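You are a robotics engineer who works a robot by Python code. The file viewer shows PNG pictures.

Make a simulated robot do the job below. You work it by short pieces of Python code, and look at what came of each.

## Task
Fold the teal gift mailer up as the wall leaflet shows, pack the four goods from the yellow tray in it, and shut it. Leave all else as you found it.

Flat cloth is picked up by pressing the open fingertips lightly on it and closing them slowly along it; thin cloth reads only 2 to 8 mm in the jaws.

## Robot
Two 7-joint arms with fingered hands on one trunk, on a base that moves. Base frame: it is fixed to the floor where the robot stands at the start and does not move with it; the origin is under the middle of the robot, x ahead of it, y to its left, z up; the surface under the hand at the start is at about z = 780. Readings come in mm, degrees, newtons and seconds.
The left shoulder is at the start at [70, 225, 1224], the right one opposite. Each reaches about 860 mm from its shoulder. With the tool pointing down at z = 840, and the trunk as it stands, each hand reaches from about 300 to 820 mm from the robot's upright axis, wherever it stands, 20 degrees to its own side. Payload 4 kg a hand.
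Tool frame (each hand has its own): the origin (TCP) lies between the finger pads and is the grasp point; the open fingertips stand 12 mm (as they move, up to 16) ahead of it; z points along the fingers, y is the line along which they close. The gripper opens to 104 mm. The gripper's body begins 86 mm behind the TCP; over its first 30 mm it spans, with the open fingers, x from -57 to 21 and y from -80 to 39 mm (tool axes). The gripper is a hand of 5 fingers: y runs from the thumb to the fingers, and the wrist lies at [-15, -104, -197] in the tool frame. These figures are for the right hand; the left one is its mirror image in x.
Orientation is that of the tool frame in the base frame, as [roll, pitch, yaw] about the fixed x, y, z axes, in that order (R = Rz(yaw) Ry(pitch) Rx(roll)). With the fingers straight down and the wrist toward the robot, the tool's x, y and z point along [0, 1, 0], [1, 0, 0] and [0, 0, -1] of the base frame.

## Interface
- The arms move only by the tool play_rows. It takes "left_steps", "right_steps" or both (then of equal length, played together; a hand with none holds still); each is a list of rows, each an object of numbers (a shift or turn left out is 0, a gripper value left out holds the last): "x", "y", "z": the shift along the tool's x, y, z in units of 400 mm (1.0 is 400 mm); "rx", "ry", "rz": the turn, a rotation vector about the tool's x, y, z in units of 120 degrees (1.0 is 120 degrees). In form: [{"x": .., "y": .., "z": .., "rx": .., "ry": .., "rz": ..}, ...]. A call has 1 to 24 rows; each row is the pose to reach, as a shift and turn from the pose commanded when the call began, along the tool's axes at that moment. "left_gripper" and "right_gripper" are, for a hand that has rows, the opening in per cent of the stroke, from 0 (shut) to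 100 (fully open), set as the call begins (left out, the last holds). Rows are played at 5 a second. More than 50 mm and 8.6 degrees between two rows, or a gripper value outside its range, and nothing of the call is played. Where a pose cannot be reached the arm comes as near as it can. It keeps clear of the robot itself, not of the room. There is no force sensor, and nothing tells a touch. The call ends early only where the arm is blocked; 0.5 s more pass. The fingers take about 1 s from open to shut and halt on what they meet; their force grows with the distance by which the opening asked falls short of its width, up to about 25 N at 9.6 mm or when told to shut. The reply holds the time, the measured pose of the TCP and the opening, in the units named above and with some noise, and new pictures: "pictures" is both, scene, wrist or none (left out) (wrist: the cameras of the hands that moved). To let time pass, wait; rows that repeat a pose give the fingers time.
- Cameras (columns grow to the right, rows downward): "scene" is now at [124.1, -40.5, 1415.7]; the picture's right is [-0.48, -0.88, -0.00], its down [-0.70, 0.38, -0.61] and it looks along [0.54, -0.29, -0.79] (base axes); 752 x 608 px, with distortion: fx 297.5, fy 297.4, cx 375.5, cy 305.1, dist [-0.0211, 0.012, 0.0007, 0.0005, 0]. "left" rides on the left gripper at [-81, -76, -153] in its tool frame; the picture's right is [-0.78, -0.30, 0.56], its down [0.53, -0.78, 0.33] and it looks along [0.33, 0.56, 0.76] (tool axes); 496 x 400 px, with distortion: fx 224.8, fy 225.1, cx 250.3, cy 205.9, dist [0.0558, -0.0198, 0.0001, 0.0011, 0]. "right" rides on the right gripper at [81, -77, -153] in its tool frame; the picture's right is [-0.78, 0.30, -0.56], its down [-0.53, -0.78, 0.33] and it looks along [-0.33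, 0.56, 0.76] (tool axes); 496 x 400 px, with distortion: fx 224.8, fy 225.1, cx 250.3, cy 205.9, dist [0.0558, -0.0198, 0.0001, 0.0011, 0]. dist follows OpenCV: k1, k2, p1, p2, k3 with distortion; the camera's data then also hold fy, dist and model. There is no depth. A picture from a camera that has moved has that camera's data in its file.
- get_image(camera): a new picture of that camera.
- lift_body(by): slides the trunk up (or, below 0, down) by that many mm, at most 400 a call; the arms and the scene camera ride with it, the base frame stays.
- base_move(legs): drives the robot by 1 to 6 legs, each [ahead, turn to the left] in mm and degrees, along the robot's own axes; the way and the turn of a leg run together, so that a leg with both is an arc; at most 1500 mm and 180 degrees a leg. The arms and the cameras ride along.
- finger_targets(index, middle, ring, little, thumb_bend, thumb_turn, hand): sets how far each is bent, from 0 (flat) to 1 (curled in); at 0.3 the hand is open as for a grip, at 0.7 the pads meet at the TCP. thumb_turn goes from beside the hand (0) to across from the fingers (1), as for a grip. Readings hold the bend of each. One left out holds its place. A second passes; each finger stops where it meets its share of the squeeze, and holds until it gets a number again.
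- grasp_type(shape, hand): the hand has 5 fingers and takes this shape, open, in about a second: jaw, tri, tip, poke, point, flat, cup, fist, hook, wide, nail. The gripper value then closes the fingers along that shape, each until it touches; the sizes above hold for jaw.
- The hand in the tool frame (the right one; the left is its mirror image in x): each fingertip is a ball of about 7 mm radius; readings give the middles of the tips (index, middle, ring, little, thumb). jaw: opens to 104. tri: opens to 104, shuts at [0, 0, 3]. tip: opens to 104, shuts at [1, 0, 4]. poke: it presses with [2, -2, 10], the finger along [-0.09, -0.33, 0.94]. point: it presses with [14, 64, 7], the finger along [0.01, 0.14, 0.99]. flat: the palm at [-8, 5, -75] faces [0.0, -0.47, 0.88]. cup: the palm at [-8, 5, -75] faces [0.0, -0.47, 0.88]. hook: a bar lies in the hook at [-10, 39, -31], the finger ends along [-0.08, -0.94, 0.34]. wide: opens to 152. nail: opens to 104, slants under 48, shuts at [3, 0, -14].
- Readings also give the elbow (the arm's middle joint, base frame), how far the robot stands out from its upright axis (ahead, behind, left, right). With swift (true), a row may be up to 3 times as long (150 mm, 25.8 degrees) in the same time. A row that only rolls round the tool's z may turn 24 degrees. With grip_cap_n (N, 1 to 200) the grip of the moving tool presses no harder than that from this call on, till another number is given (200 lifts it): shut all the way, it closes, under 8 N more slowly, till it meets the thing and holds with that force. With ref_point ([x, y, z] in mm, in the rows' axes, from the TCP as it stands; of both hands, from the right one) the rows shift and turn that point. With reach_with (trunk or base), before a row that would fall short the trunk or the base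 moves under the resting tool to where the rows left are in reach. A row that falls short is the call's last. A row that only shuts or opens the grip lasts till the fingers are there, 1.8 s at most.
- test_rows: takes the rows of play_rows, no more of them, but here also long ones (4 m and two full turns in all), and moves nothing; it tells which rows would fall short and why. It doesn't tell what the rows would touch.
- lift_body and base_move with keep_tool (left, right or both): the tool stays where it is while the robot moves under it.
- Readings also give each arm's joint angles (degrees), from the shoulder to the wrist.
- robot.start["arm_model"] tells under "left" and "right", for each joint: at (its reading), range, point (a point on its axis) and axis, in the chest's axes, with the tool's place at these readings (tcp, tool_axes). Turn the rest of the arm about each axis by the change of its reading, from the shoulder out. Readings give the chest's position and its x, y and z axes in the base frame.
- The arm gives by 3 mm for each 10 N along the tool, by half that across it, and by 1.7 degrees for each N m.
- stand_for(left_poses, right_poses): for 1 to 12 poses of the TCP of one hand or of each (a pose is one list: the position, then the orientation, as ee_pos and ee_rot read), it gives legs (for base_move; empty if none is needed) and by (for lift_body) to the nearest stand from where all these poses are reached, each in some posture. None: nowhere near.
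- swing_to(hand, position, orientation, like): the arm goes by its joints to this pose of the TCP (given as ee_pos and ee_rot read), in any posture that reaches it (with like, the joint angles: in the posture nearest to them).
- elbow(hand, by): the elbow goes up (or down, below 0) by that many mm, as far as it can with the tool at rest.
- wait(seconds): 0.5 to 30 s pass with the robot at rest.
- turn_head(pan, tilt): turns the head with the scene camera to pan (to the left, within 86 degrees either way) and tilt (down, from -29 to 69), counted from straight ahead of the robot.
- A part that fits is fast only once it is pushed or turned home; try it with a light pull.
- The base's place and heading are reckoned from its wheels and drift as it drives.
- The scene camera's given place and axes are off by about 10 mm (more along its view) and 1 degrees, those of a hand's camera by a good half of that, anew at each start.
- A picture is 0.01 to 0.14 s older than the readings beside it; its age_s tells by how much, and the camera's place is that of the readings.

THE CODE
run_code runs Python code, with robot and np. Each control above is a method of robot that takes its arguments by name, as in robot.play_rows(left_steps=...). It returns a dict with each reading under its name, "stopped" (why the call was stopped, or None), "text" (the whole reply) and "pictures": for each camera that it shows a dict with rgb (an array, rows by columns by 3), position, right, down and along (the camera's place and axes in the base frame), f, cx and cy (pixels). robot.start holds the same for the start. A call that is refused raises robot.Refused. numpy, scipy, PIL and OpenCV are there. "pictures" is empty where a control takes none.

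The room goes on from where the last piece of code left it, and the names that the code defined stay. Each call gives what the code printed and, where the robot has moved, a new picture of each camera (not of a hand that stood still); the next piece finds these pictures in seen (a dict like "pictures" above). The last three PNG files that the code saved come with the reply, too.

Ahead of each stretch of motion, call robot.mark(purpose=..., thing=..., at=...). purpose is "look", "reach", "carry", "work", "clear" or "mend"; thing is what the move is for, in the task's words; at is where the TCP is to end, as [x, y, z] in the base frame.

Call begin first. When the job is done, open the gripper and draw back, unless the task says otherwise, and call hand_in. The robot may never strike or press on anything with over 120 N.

Request:
begin()

```text
The code runs in /workdir/runs/start0.
time_s: 0.0
left_ee_pos: [565.2, -95.4, 1130.1]
left_ee_rot: [-180.0, 0.0, 90.0]
left_grip_width: 103.7
left_shape: jaw
left_bend: [0.3, 0.3, 0.3, 0.3, 0.3, 0.97]
left_fingertips: [[-5.8, 58.0, 2.7], [10.8, 58.6, 4.1], [27.7, 61.1, -0.1], [42.3, 56.8, -19.3], [0.7, -58.8, 1.8]]
left_joint angles: [71.7, -10.6, -47.0, 82.9, 19.9, -113.3, 53.2]
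left_elbow: [380.4, 146.0, 1135.4]
right_ee_pos: [327.5, -345.0, 898.7]
right_ee_rot: [179.9, -0.1, 90.0]
right_grip_width: 103.6
right_shape: jaw
right_bend: [0.3, 0.3, 0.3, 0.3, 0.3, 0.97]
right_fingertips: [[6.2, 59.0, 3.6], [-11.0, 59.0, 3.6], [-28.5, 58.9, 0.1], [-42.8, 57.1, -18.2], [0.3, -58.7, 1.8]]
right_joint angles: [-8.4, 109.4, -40.2, 143.4, 4.2, -40.0, 101.5]
right_elbow: [99.4, -539.9, 1318.9]
trunk travel left (down, up): [-719.0, 221.0]
robot x, y, heading: [-0.8, -0.2, 0.0]
stands out: [641.0, 270.0, 308.0, 618.0]
chest position: [0.4, -0.7, 1222.7]
chest axes: [[1.0, 0.0, -0.0002], [0.0, 1.0, 0.0002], [0.0002, -0.0002, 1.0]]
head pan, tilt: [-28.5, 52.3]
at 0 s; pictures: scene, right, left
```

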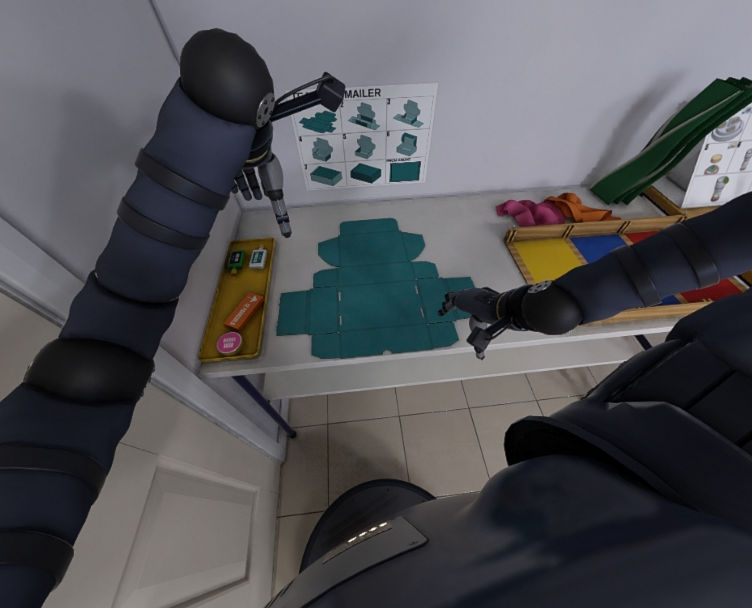

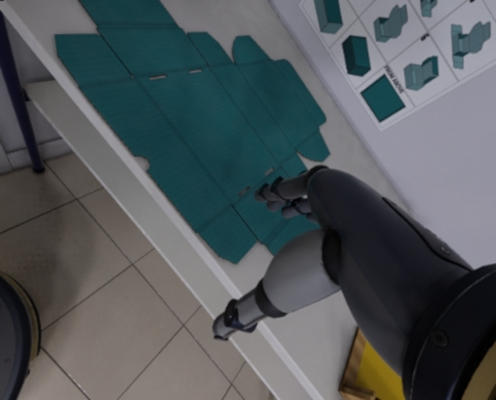

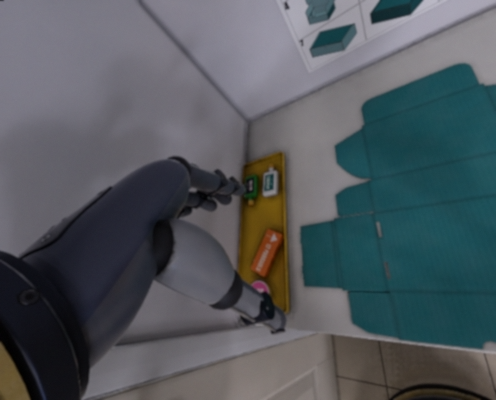

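```python
from PIL import Image
import cv2, json
print(robot.start.keys())
P=robot.start['pictures']
for k,v in P.items():
    print(k,{a:(b if a!='rgb' else b.shape) for a,b in v.items()})
def crop(img,x0,y0,x1,y1,s,name):
    im=Image.fromarray(np.asarray(img)).crop((x0,y0,x1,y1)).resize((int((x1-x0)*s),int((y1-y0)*s)),Image.LANCZOS)
    im.save(name)
crop(P['scene']['rgb'],280,75,450,200,7,'leaf.png')
crop(P['scene']['rgb'],190,200,510,380,4,'table.png')
print(robot.start['arm_model'])
print(robot.start['text'])
```

```text
dict_keys(['stopped', 'text', 'time_s', 'left_ee_pos', 'left_ee_rot', 'left_grip_width', 'left_shape', 'left_bend', 'left_fingertips', 'left_joint angles', 'left_elbow', 'right_ee_pos', 'right_ee_rot', 'right_grip_width', 'right_shape', 'right_bend', 'right_fingertips', 'right_joint angles', 'right_elbow', 'trunk travel left (down, up)', 'robot x, y, heading', 'stands out', 'chest position', 'chest axes', 'head pan, tilt', 'pictures', 'arm_model'])
scene {'position': array([ 124.1,  -40.5, 1415.7]), 'right': array([-4.774e-01, -8.787e-01, -1.000e-04]), 'down': array([-0.6954,  0.3779, -0.6112]), 'along': array([ 0.5371, -0.2917, -0.7915]), 'f': 297.5, 'cx': 375.5, 'cy': 305.1, 'fy': 297.4, 'dist': array([-0.0211,  0.012 ,  0.0007,  0.0005,  0.    ]), 'model': 'radial', 'age_s': 0.036, 'rgb': (608, 752, 3)}
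right {'position': array([ 250. , -264. , 1050.8]), 'right': array([ 0.295 , -0.7756,  0.5579]), 'down': array([-0.7758, -0.5353, -0.3339]), 'along': array([ 0.5577, -0.3343, -0.7597]), 'f': 224.8, 'cx': 250.3, 'cy': 205.9, 'fy': 225.1, 'dist': array([ 0.0558, -0.0198,  0.0001,  0.0011,  0.    ]), 'model': 'radial', 'age_s': 0.02, 'rgb': (400, 496, 3)}
left {'position': array([ 488.8, -176.1, 1283. ]), 'right': array([-0.2946, -0.7769, -0.5565]), 'down': array([-0.7774,  0.5335, -0.3332]), 'along': array([ 0.5557,  0.3345, -0.7611]), 'f': 224.8, 'cx': 250.3, 'cy': 205.9, 'fy': 225.1, 'dist': array([ 0.0558, -0.0198,  0.0001,  0.0011,  0.    ]), 'model': 'radial', 'age_s': 0.017, 'rgb': (400, 496, 3)}
{'left': {'at': [71.69, -10.59, -46.96, 82.91, 19.92, -113.31, 53.23], 'range': [[-66.0, 170.0], [-23.0, 147.0], [-147.0, 147.0], [2.0, 144.0], [-164.0, 164.0], [-115.0, 115.0], [-172.0, 172.0]], 'point': [[69.8, 155.3, 0.0], [69.8, 225.3, 0.0], [162.2, 207.1, -30.5], [379.5, 150.3, -88.0], [417.8, 75.4, -31.6], [460.2, -79.6, 104.7], [493.3, -79.6, 60.8]], 'axis': [[0.0, -1.0, 0.0002], [0.314, 0.0002, 0.9494], [-0.9333, 0.1838, 0.3086], [-0.3485, -0.671, -0.6545], [-0.2012, 0.7355, -0.6469], [-0.6396, -0.5989, -0.482], [-0.6018, -0.0001, 0.7987]], 'slides': [False, False, False, False, False, False, False], 'tcp': [564.7, -94.6, -92.5], 'tool_axes': [[-0.0003, 1.0, -0.0001], [1.0, 0.0003, 0.0], [0.0, -0.0001, -1.0]]}, 'right': {'at': [-8.37, 109.39, -40.18, 143.44, 4.19, -40.01, 101.49], 'range': [[-66.0, 170.0], [-23.0, 147.0], [-147.0, 147.0], [2.0, 144.0], [-164.0, 164.0], [-115.0, 115.0], [-172.0, 172.0]], 'point': [[69.8, -154.7, 0.1], [69.8, -224.7, 0.1], [74.6, -318.1, 32.7], [99.1, -540.3, 94.3], [146.0, -492.5, 18.4], [221.6, -359.7, -126.8], [254.7, -359.7, -170.7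]], 'axis': [[0.0, -1.0, 0.0002], [-0.9894, 0.0, 0.1455], [0.0483, -0.9432, 0.3286], [0.7432, 0.2538, 0.6191], [0.3587, 0.6299, -0.6888], [0.7825, 0.1994, 0.5899], [0.602, 0.0, -0.7985]], 'slides': [False, False, False, False, False, False, False], 'tcp': [326.1, -344.7, -324.0], 'tool_axes': [[-0.0001, 1.0, -0.0001], [1.0, 0.0001, 0.0002], [0.0002, -0.0001, -1.0]]}}
time_s: 0.0
left_ee_pos: [565.2, -95.4, 1130.1]
left_ee_rot: [-180.0, 0.0, 90.0]
left_grip_width: 103.7
left_shape: jaw
left_bend: [0.3, 0.3, 0.3, 0.3, 0.3, 0.97]
left_fingertips: [[-5.8, 58.0, 2.7], [10.8, 58.6, 4.1], [27.7, 61.1, -0.1], [42.3, 56.8, -19.3], [0.7, -58.8, 1.8]]
left_joint angles: [71.7, -10.6, -47.0, 82.9, 19.9, -113.3, 53.2]
left_elbow: [380.4, 146.0, 1135.4]
right_ee_pos: [327.5, -345.0, 898.7]
right_ee_rot: [179.9, -0.1, 90.0]
right_grip_width: 103.6
right_shape: jaw
right_bend: [0.3, 0.3, 0.3, 0.3, 0.3, 0.97]
right_fingertips: [[6.2, 59.0, 3.6], [-11.0, 59.0, 3.6], [-28.5, 58.9, 0.1], [-42.8, 57.1, -18.2], [0.3, -58.7, 1.8]]
right_joint angles: [-8.4, 109.4, -40.2, 143.4, 4.2, -40.0, 101.5]
right_elbow: [99.4, -539.9, 1318.9]
trunk travel left (down, up): [-719.0, 221.0]
robot x, y, heading: [-0.8, -0.2, 0.0]
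stands out: [641.0, 270.0, 308.0, 618.0]
chest position: [0.4, -0.7, 1222.7]
chest axes: [[1.0, 0.0, -0.0002], [0.0, 1.0, 0.0002], [0.0002, -0.0002, 1.0]]
head pan, tilt: [-28.5, 52.3]
at 0 s; pictures: leaf.png, table.png
```

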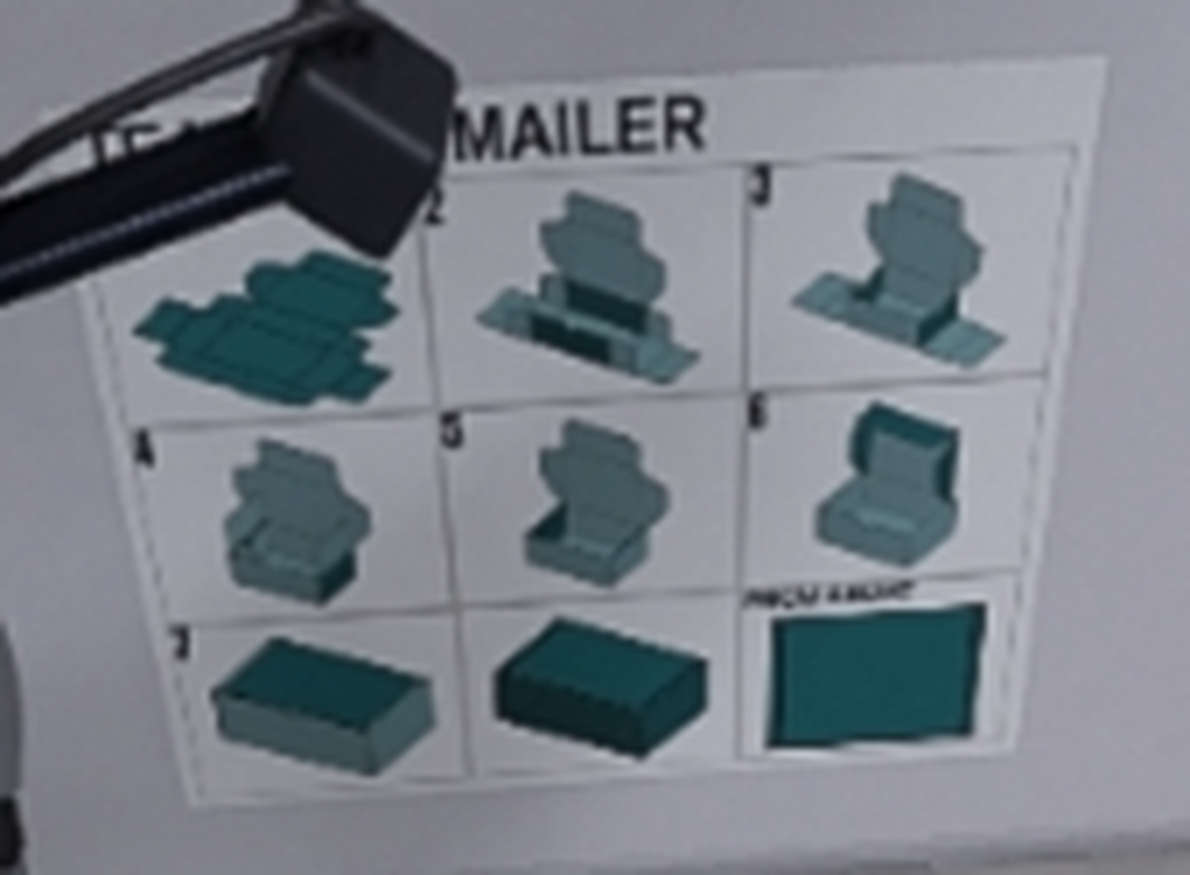

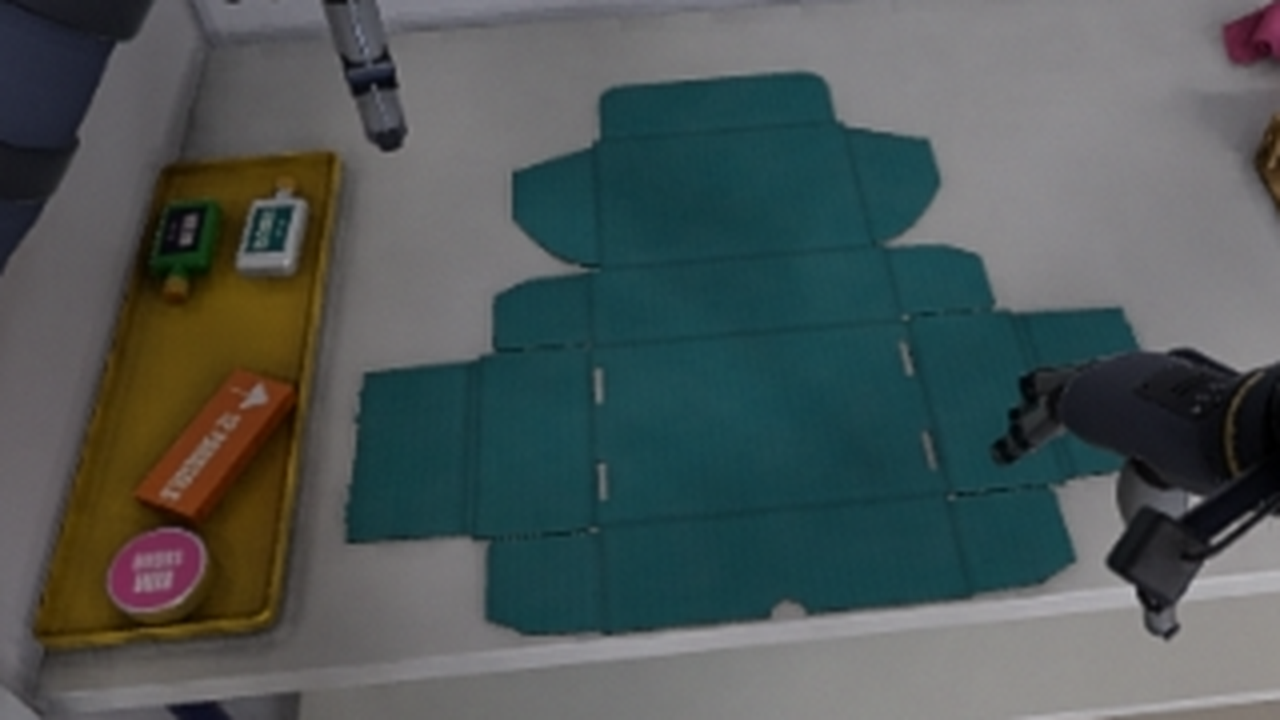

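```python
import pickle
from PIL import ImageDraw
def camR(c): return np.array([c['right'],c['down'],c['along']],float)
def camRo(c):
    U,_,V=np.linalg.svd(camR(c)); return U@V
def Kof(c): return np.array([[c['f'],0,c['cx']],[0,c.get('fy',c['f']),c['cy']],[0,0,1.]])
def proj(c,pts):
    pts=np.asarray(pts,float).reshape(-1,3)
    pc=(pts-np.asarray(c['position']))@camRo(c).T
    x=pc[:,0]/pc[:,2]; y=pc[:,1]/pc[:,2]
    k1,k2,p1,p2,k3=c['dist']; r2=x*x+y*y
    rad=1+k1*r2+k2*r2*r2+k3*r2**3
    xd=x*rad+2*p1*x*y+p2*(r2+2*x*x); yd=y*rad+p1*(r2+2*y*y)+2*p2*x*y
    u=c['f']*xd+c['cx']; v=c.get('fy',c['f'])*yd+c['cy']
    bad=(pc[:,2]<=1)|(r2>4.0)
    u[bad]=-1e4; v[bad]=-1e4
    return np.stack([u,v],1)
def ray(c,uv):
    uv=np.asarray(uv,float).reshape(-1,1,2)
    n=cv2.undistortPointsIter(uv,Kof(c),np.asarray(c['dist'],float),None,None,(cv2.TERM_CRITERIA_COUNT|cv2.TERM_CRITERIA_EPS,50,1e-9)).reshape(-1,2)
    d=np.c_[n,np.ones(len(n))]@camRo(c)
    return d/np.linalg.norm(d,axis=1,keepdims=True)
def onz(c,uv,z):
    d=ray(c,uv); p=np.asarray(c['position'],float)
    t=(z-p[2])/d[:,2]
    return p+d*t[:,None]
def tri(obs):
    A=np.zeros((3,3)); b=np.zeros(3)
    for c,uv in obs:
        d=ray(c,uv)[0]; M=np.eye(3)-np.outer(d,d); A+=M; b+=M@np.asarray(c['position'])
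    p=np.linalg.solve(A,b)
    return p,[float(np.linalg.norm(proj(c,p)[0]-np.asarray(uv))) for c,uv in obs]
def rect(c,z,o,ang,ur,vr,s=1.5,name=None,grid=50):
    # a: axis ahead (angle ang from base x), b: axis to left.  picture: up = a, right = -b
    a=np.array([np.cos(np.radians(ang)),np.sin(np.radians(ang)),0]); b=np.array([-a[1],a[0],0])
    A=np.arange(ur[1],ur[0],-1/s); B=np.arange(vr[1],vr[0],-1/s)
    AA,BB=np.meshgrid(A,B,indexing='ij')
    pts=np.array([o[0],o[1],z])+AA.reshape(-1,1)*a+BB.reshape(-1,1)*b
    uv=proj(c,pts).astype(np.float32).reshape(len(A),len(B),2)
    im=cv2.remap(np.asarray(c['rgb']),uv[...,0],uv[...,1],cv2.INTER_CUBIC)
    im=Image.fromarray(im); d=ImageDraw.Draw(im)
    if grid:
        for g in range(int(np.ceil(ur[0]/grid))*grid,int(ur[1])+1,grid):
            y=(ur[1]-g)*s; d.line([(0,y),(12,y)],fill=(255,255,0)); d.text((14,y-5),str(g),fill=(255,255,0))
            for h in range(int(np.ceil(vr[0]/grid))*grid,int(vr[1])+1,grid):
                x=(vr[1]-h)*s; d.line([(x-2,y),(x+2,y)],fill=(255,255,0)); d.line([(x,y-2),(x,y+2)],fill=(255,255,0))
        for h in range(int(np.ceil(vr[0]/grid))*grid,int(vr[1])+1,grid):
            x=(vr[1]-h)*s; d.line([(x,0),(x,12)],fill=(255,255,0)); d.text((x+2,12),str(h),fill=(255,255,0))
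    if name: im.save(name)
    return im
S0=P
for k in P: rect(P[k],780,(0,0),0,(150,950),(-700,250),1.2,f'r_{k}.png')
```

```text
at 0 s; pictures: r_scene.png, r_right.png, r_left.png
```

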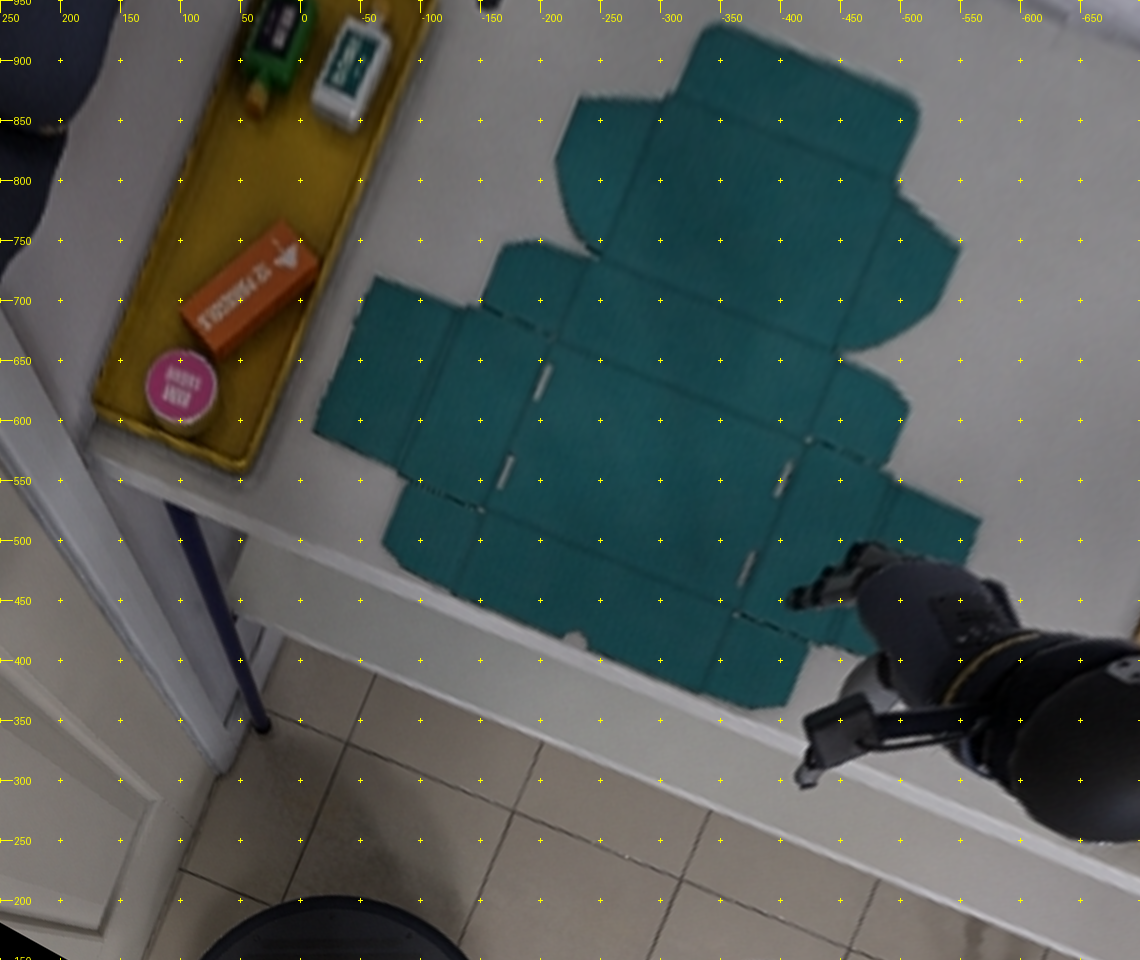

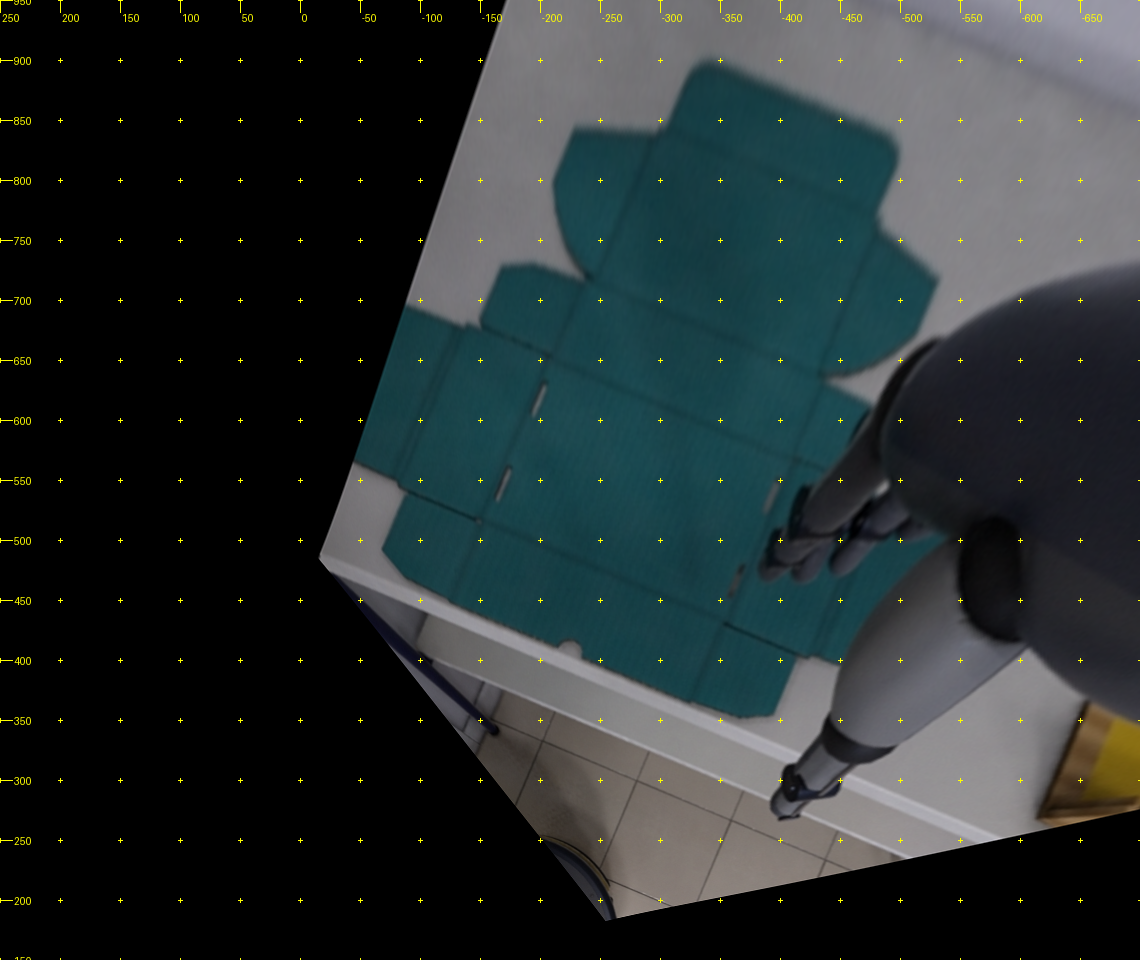

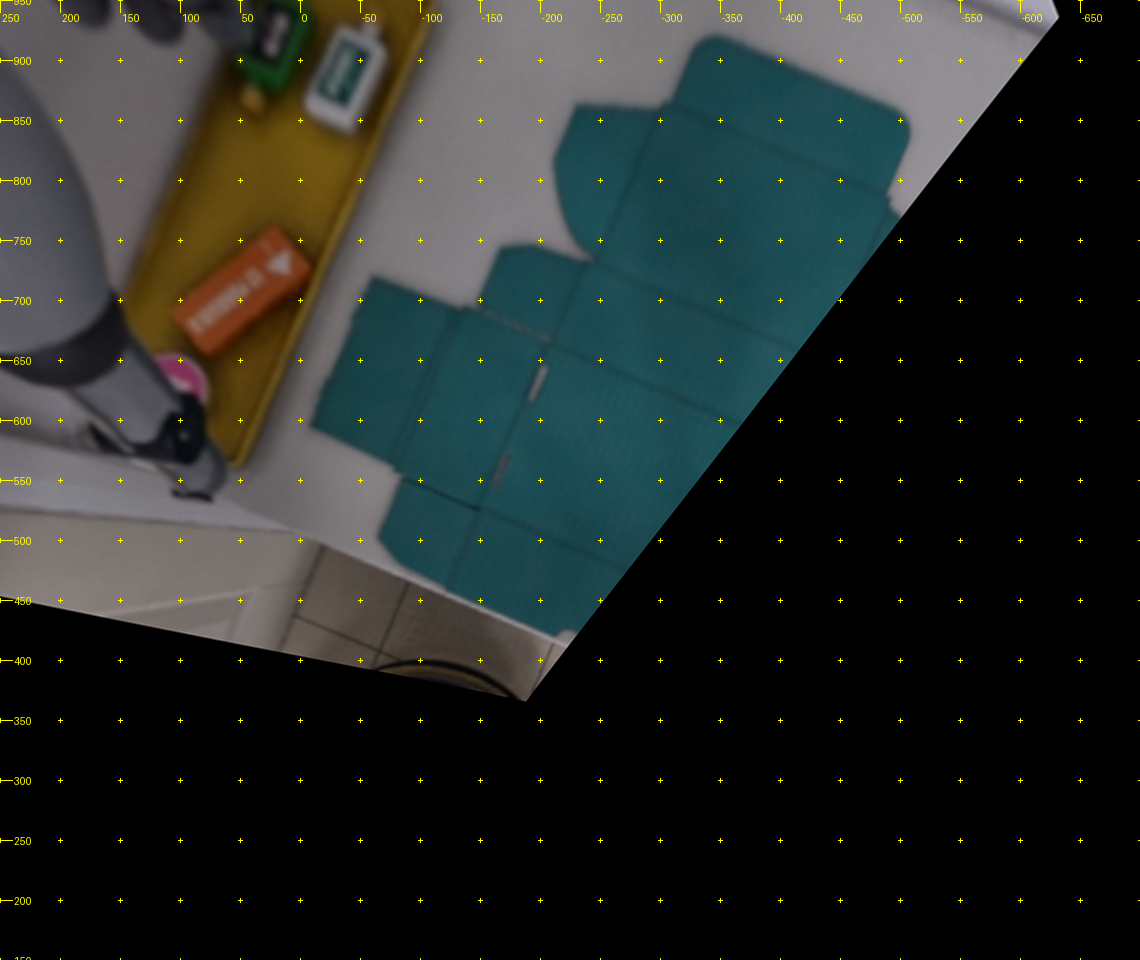

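```python
def snap(cam,n=6):
    ims=[];c=None
    for i in range(n):
        r=robot.get_image(camera=cam)
        c=r['pictures'][cam] if 'pictures' in r else r
        ims.append(np.asarray(c['rgb'],float))
    c=dict(c); c['rgb']=np.clip(np.mean(ims,0),0,255).round().astype(np.uint8)
    return c
r=robot.get_image(camera='scene'); print(r.keys()); print(r.get('text'))
S0={k:snap(k,8) for k in ['scene','left','right']}
def enh(img,g=0.7):
    return (255*(np.asarray(img)/255.)**g).astype(np.uint8)
crop(enh(S0['right']['rgb']),290,0,496,140,6,'leaf_r.png')
crop(enh(S0['right']['rgb']),40,0,350,280,4,'tab_r.png')
crop(enh(S0['left']['rgb']),220,0,496,360,3.5,'tab_l.png')
```

```text
dict_keys(['stopped', 'text', 'taken', 'pictures'])
taken
at 0 s; pictures: leaf_r.png, tab_r.png, tab_l.png
```

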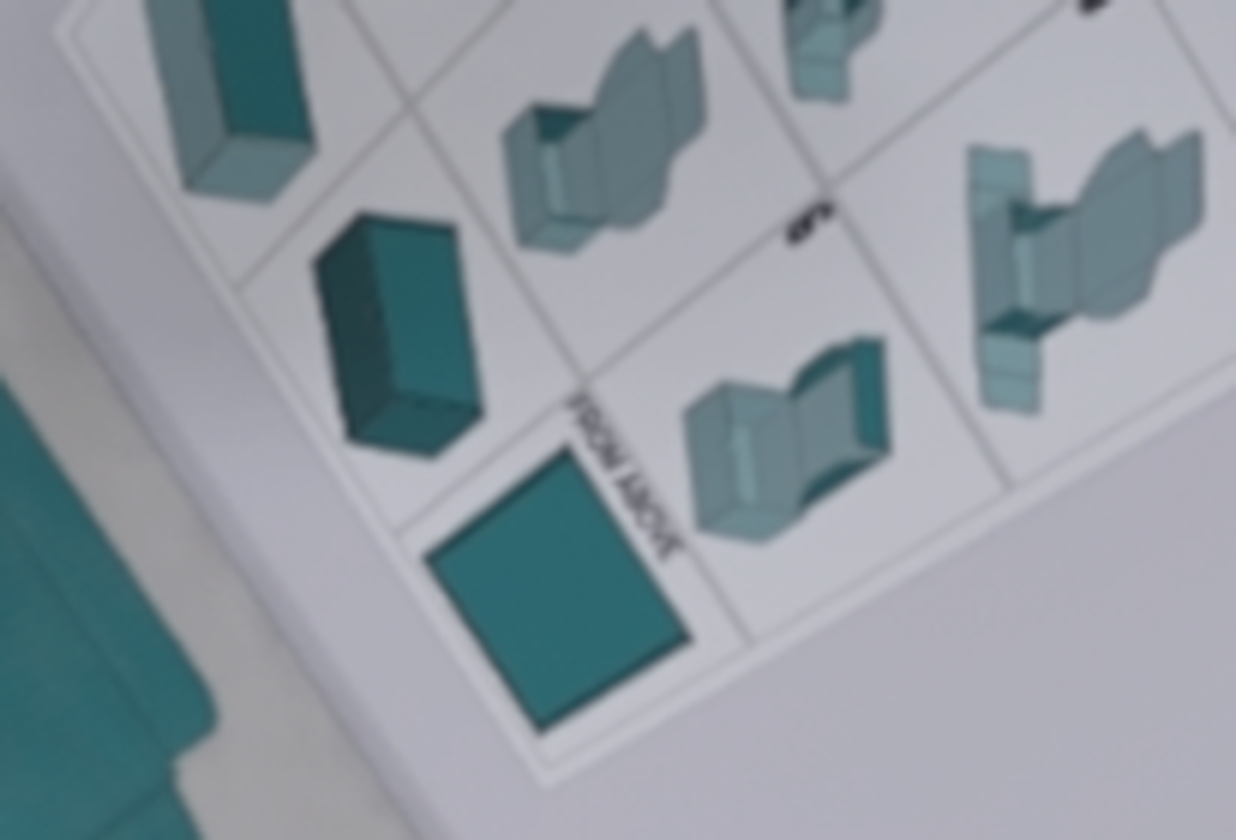

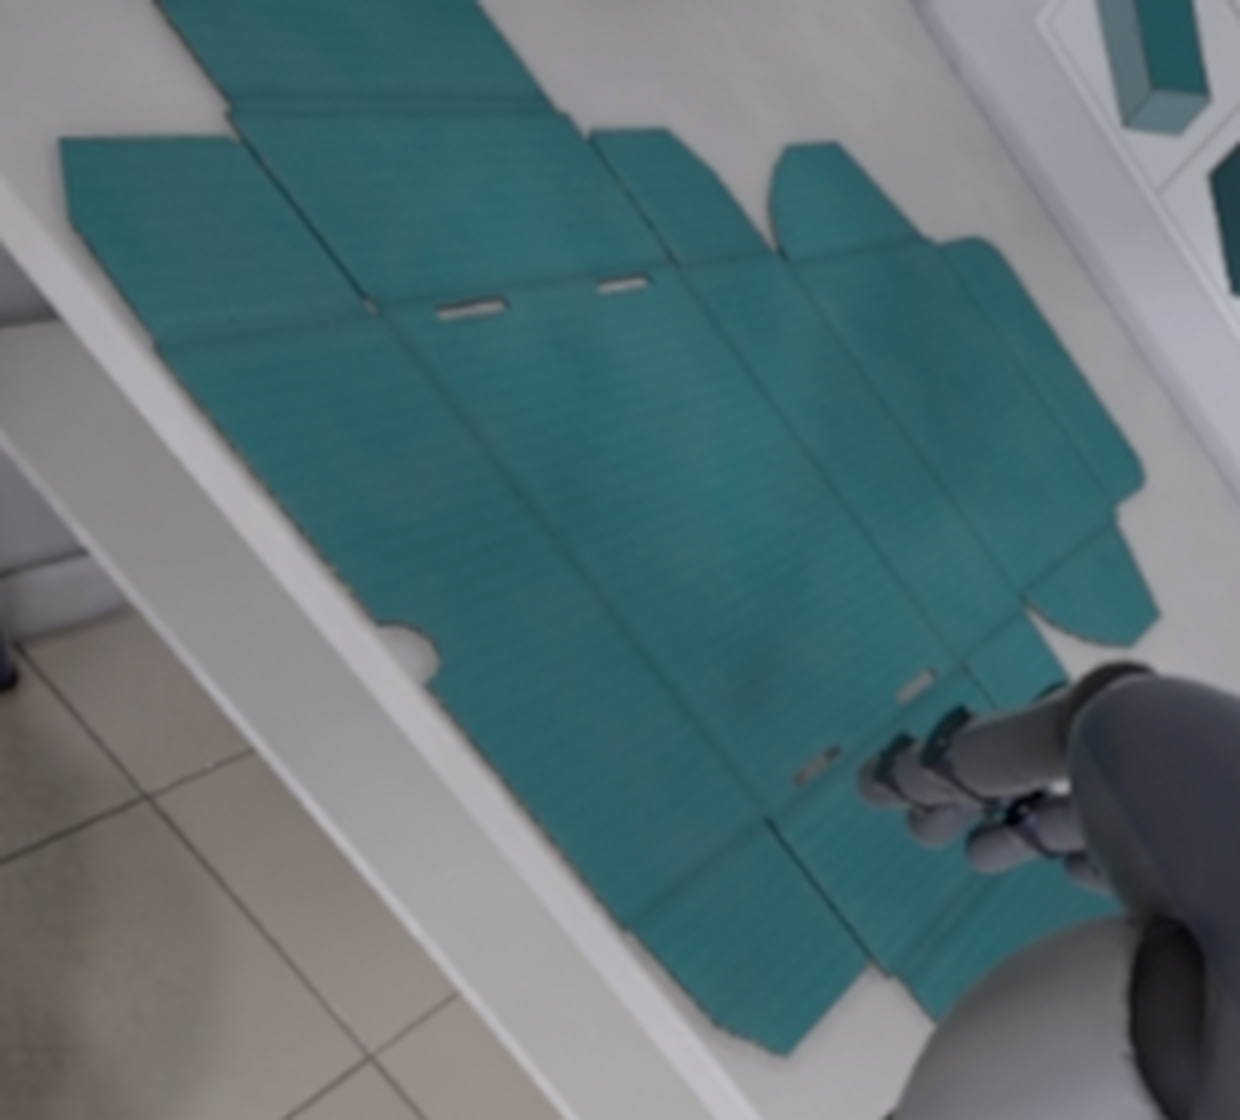

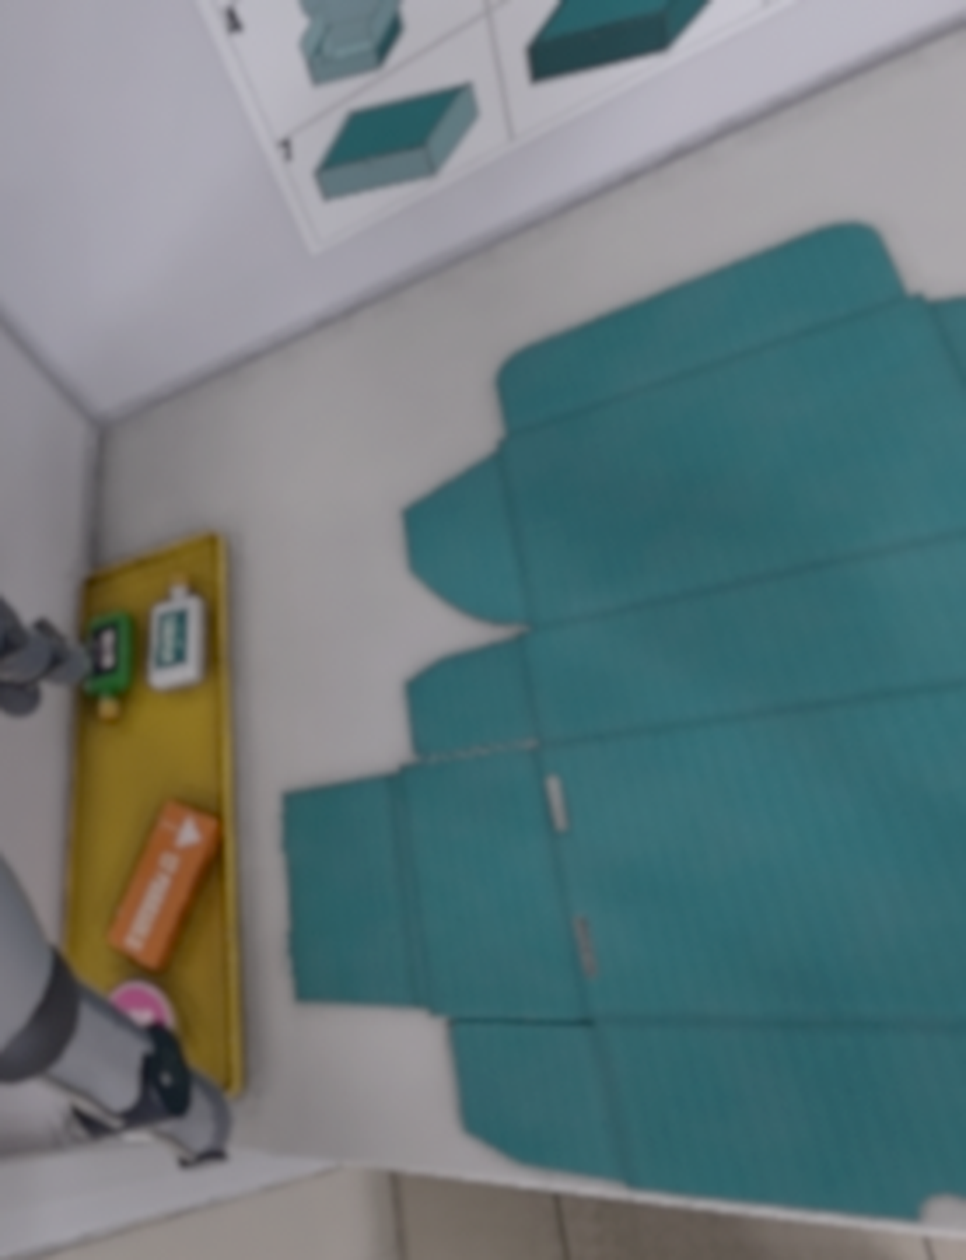

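```python
from scipy.spatial.transform import Rotation as Rot
def Rm(rpy): return Rot.from_euler('xyz',rpy,degrees=True).as_matrix()
def tips_world(st,h):
    return np.array(st[h+'_ee_pos'])+np.array(st[h+'_fingertips'])@Rm(st[h+'_ee_rot']).T
def cropmark(c,box,s,name,pts=None,g=0.7,grid=10,col=(255,0,0),lines=None):
    x0,y0,x1,y1=box
    im=Image.fromarray(enh(c['rgb'],g)).crop(box).resize((int((x1-x0)*s),int((y1-y0)*s)),Image.BICUBIC)
    d=ImageDraw.Draw(im)
    f=lambda u,v:((u-x0+0.5)*s,(v-y0+0.5)*s)
    if grid:
        for u in range(int(np.ceil(x0/grid))*grid,x1,grid):
            x,_=f(u,0); d.line([(x,0),(x,8)],fill=(255,255,0)); d.text((x+2,8),str(u),fill=(255,255,0))
            for v in range(int(np.ceil(y0/grid))*grid,y1,grid):
                x,y=f(u,v); d.rectangle([x-0.6,y-0.6,x+0.6,y+0.6],fill=(255,255,0))
        for v in range(int(np.ceil(y0/grid))*grid,y1,grid):
            _,y=f(0,v); d.line([(0,y),(8,y)],fill=(255,255,0)); d.text((10,y-5),str(v),fill=(255,255,0))
    if pts is not None:
        for u,v in proj(c,pts):
            x,y=f(u,v); d.ellipse([x-3,y-3,x+3,y+3],outline=col)
    if lines is not None:
        for L in lines:
            L=np.asarray(L,float)
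            Q=np.concatenate([np.linspace(L[i],L[i+1],8) for i in range(len(L)-1)])
            uv=proj(c,Q)
            if (uv>-5e3).all(): d.line([f(u,v) for u,v in uv],fill=col)
    if name: im.save(name)
    return im
st=robot.start
T=np.vstack([tips_world(st,'left'),tips_world(st,'right')])
cropmark(S0['scene'],(220,160,510,380),4.5,'a.png',T)
cropmark(S0['right'],(190,150,350,360),5,'b.png',T)
cropmark(S0['left'],(170,150,330,360),5,'c.png',T)
```

```text
at 0 s; pictures: a.png, b.png, c.png
```

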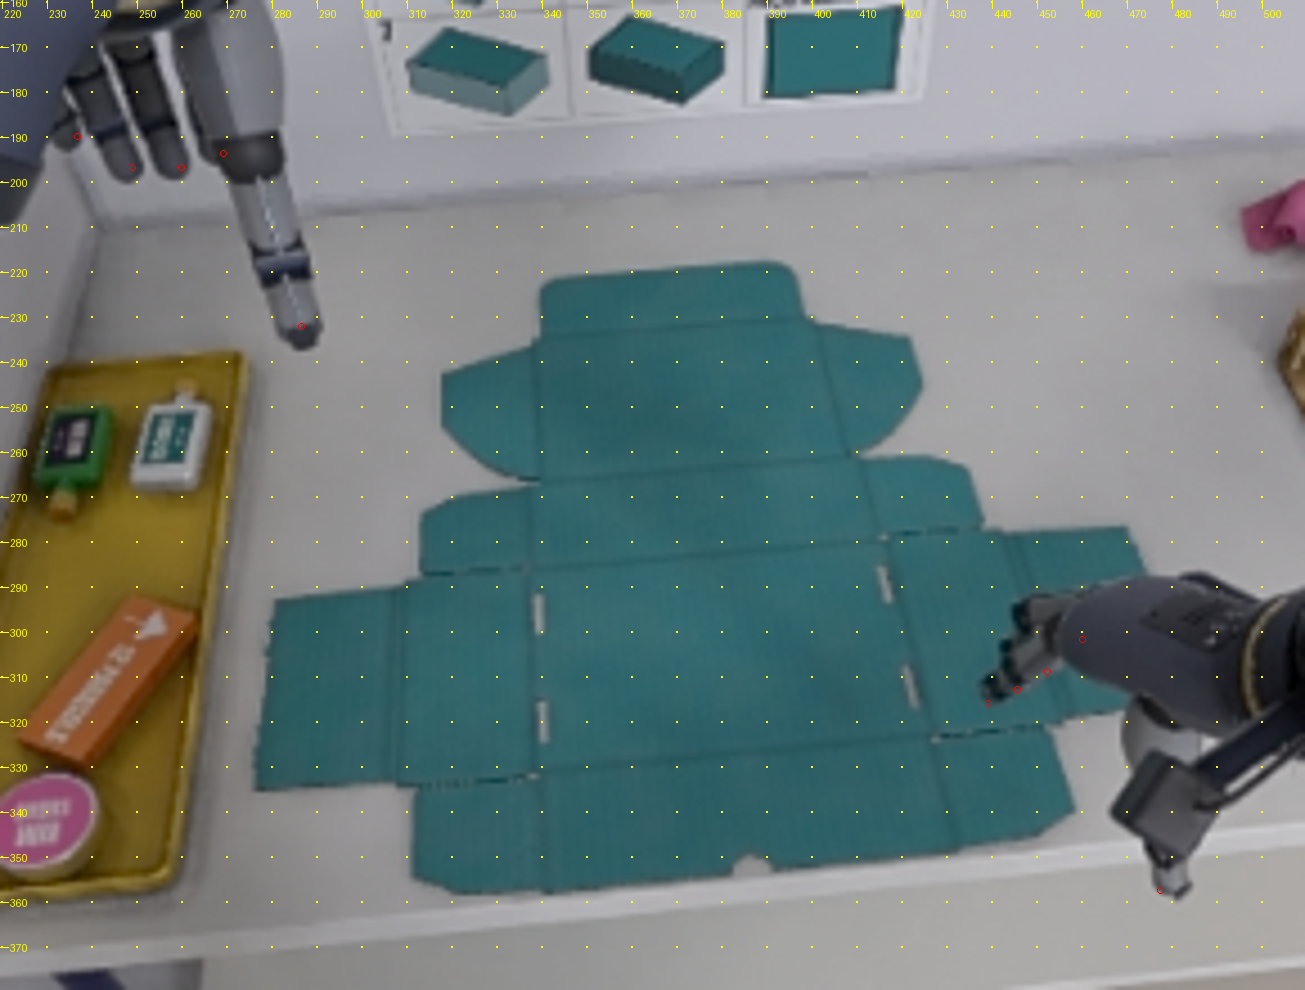

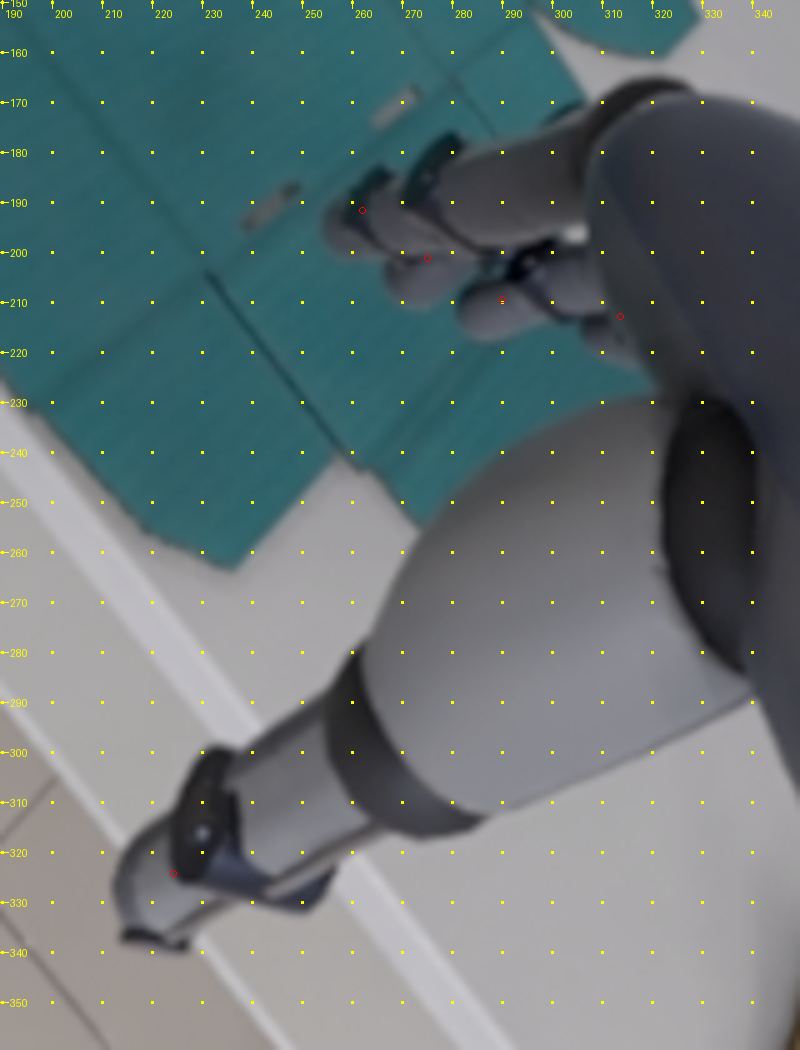

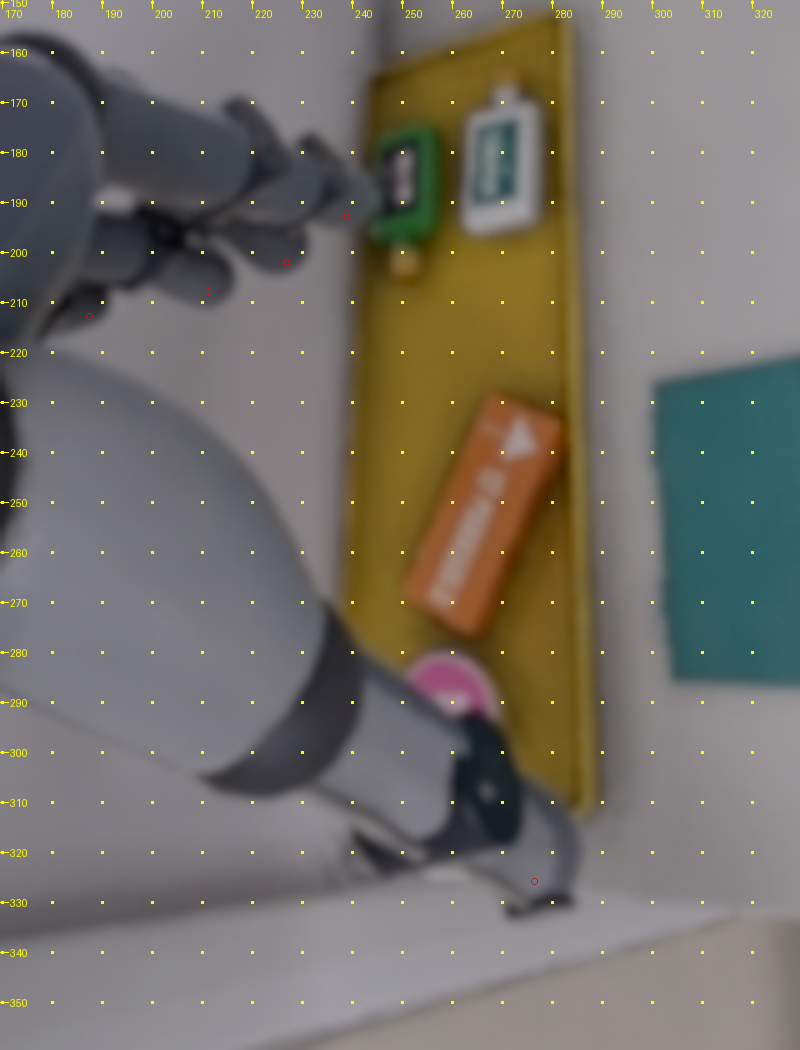

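```python
def E(c,g=0.6):
    c=dict(c); c['rgb']=enh(c['rgb'],g); return c
for k in S0: rect(E(S0[k]),780,(0,0),-21.5,(440,1010),(-380,250),2,f'r_{k}.png')
```

```text
at 0 s; pictures: r_scene.png, r_left.png, r_right.png
```

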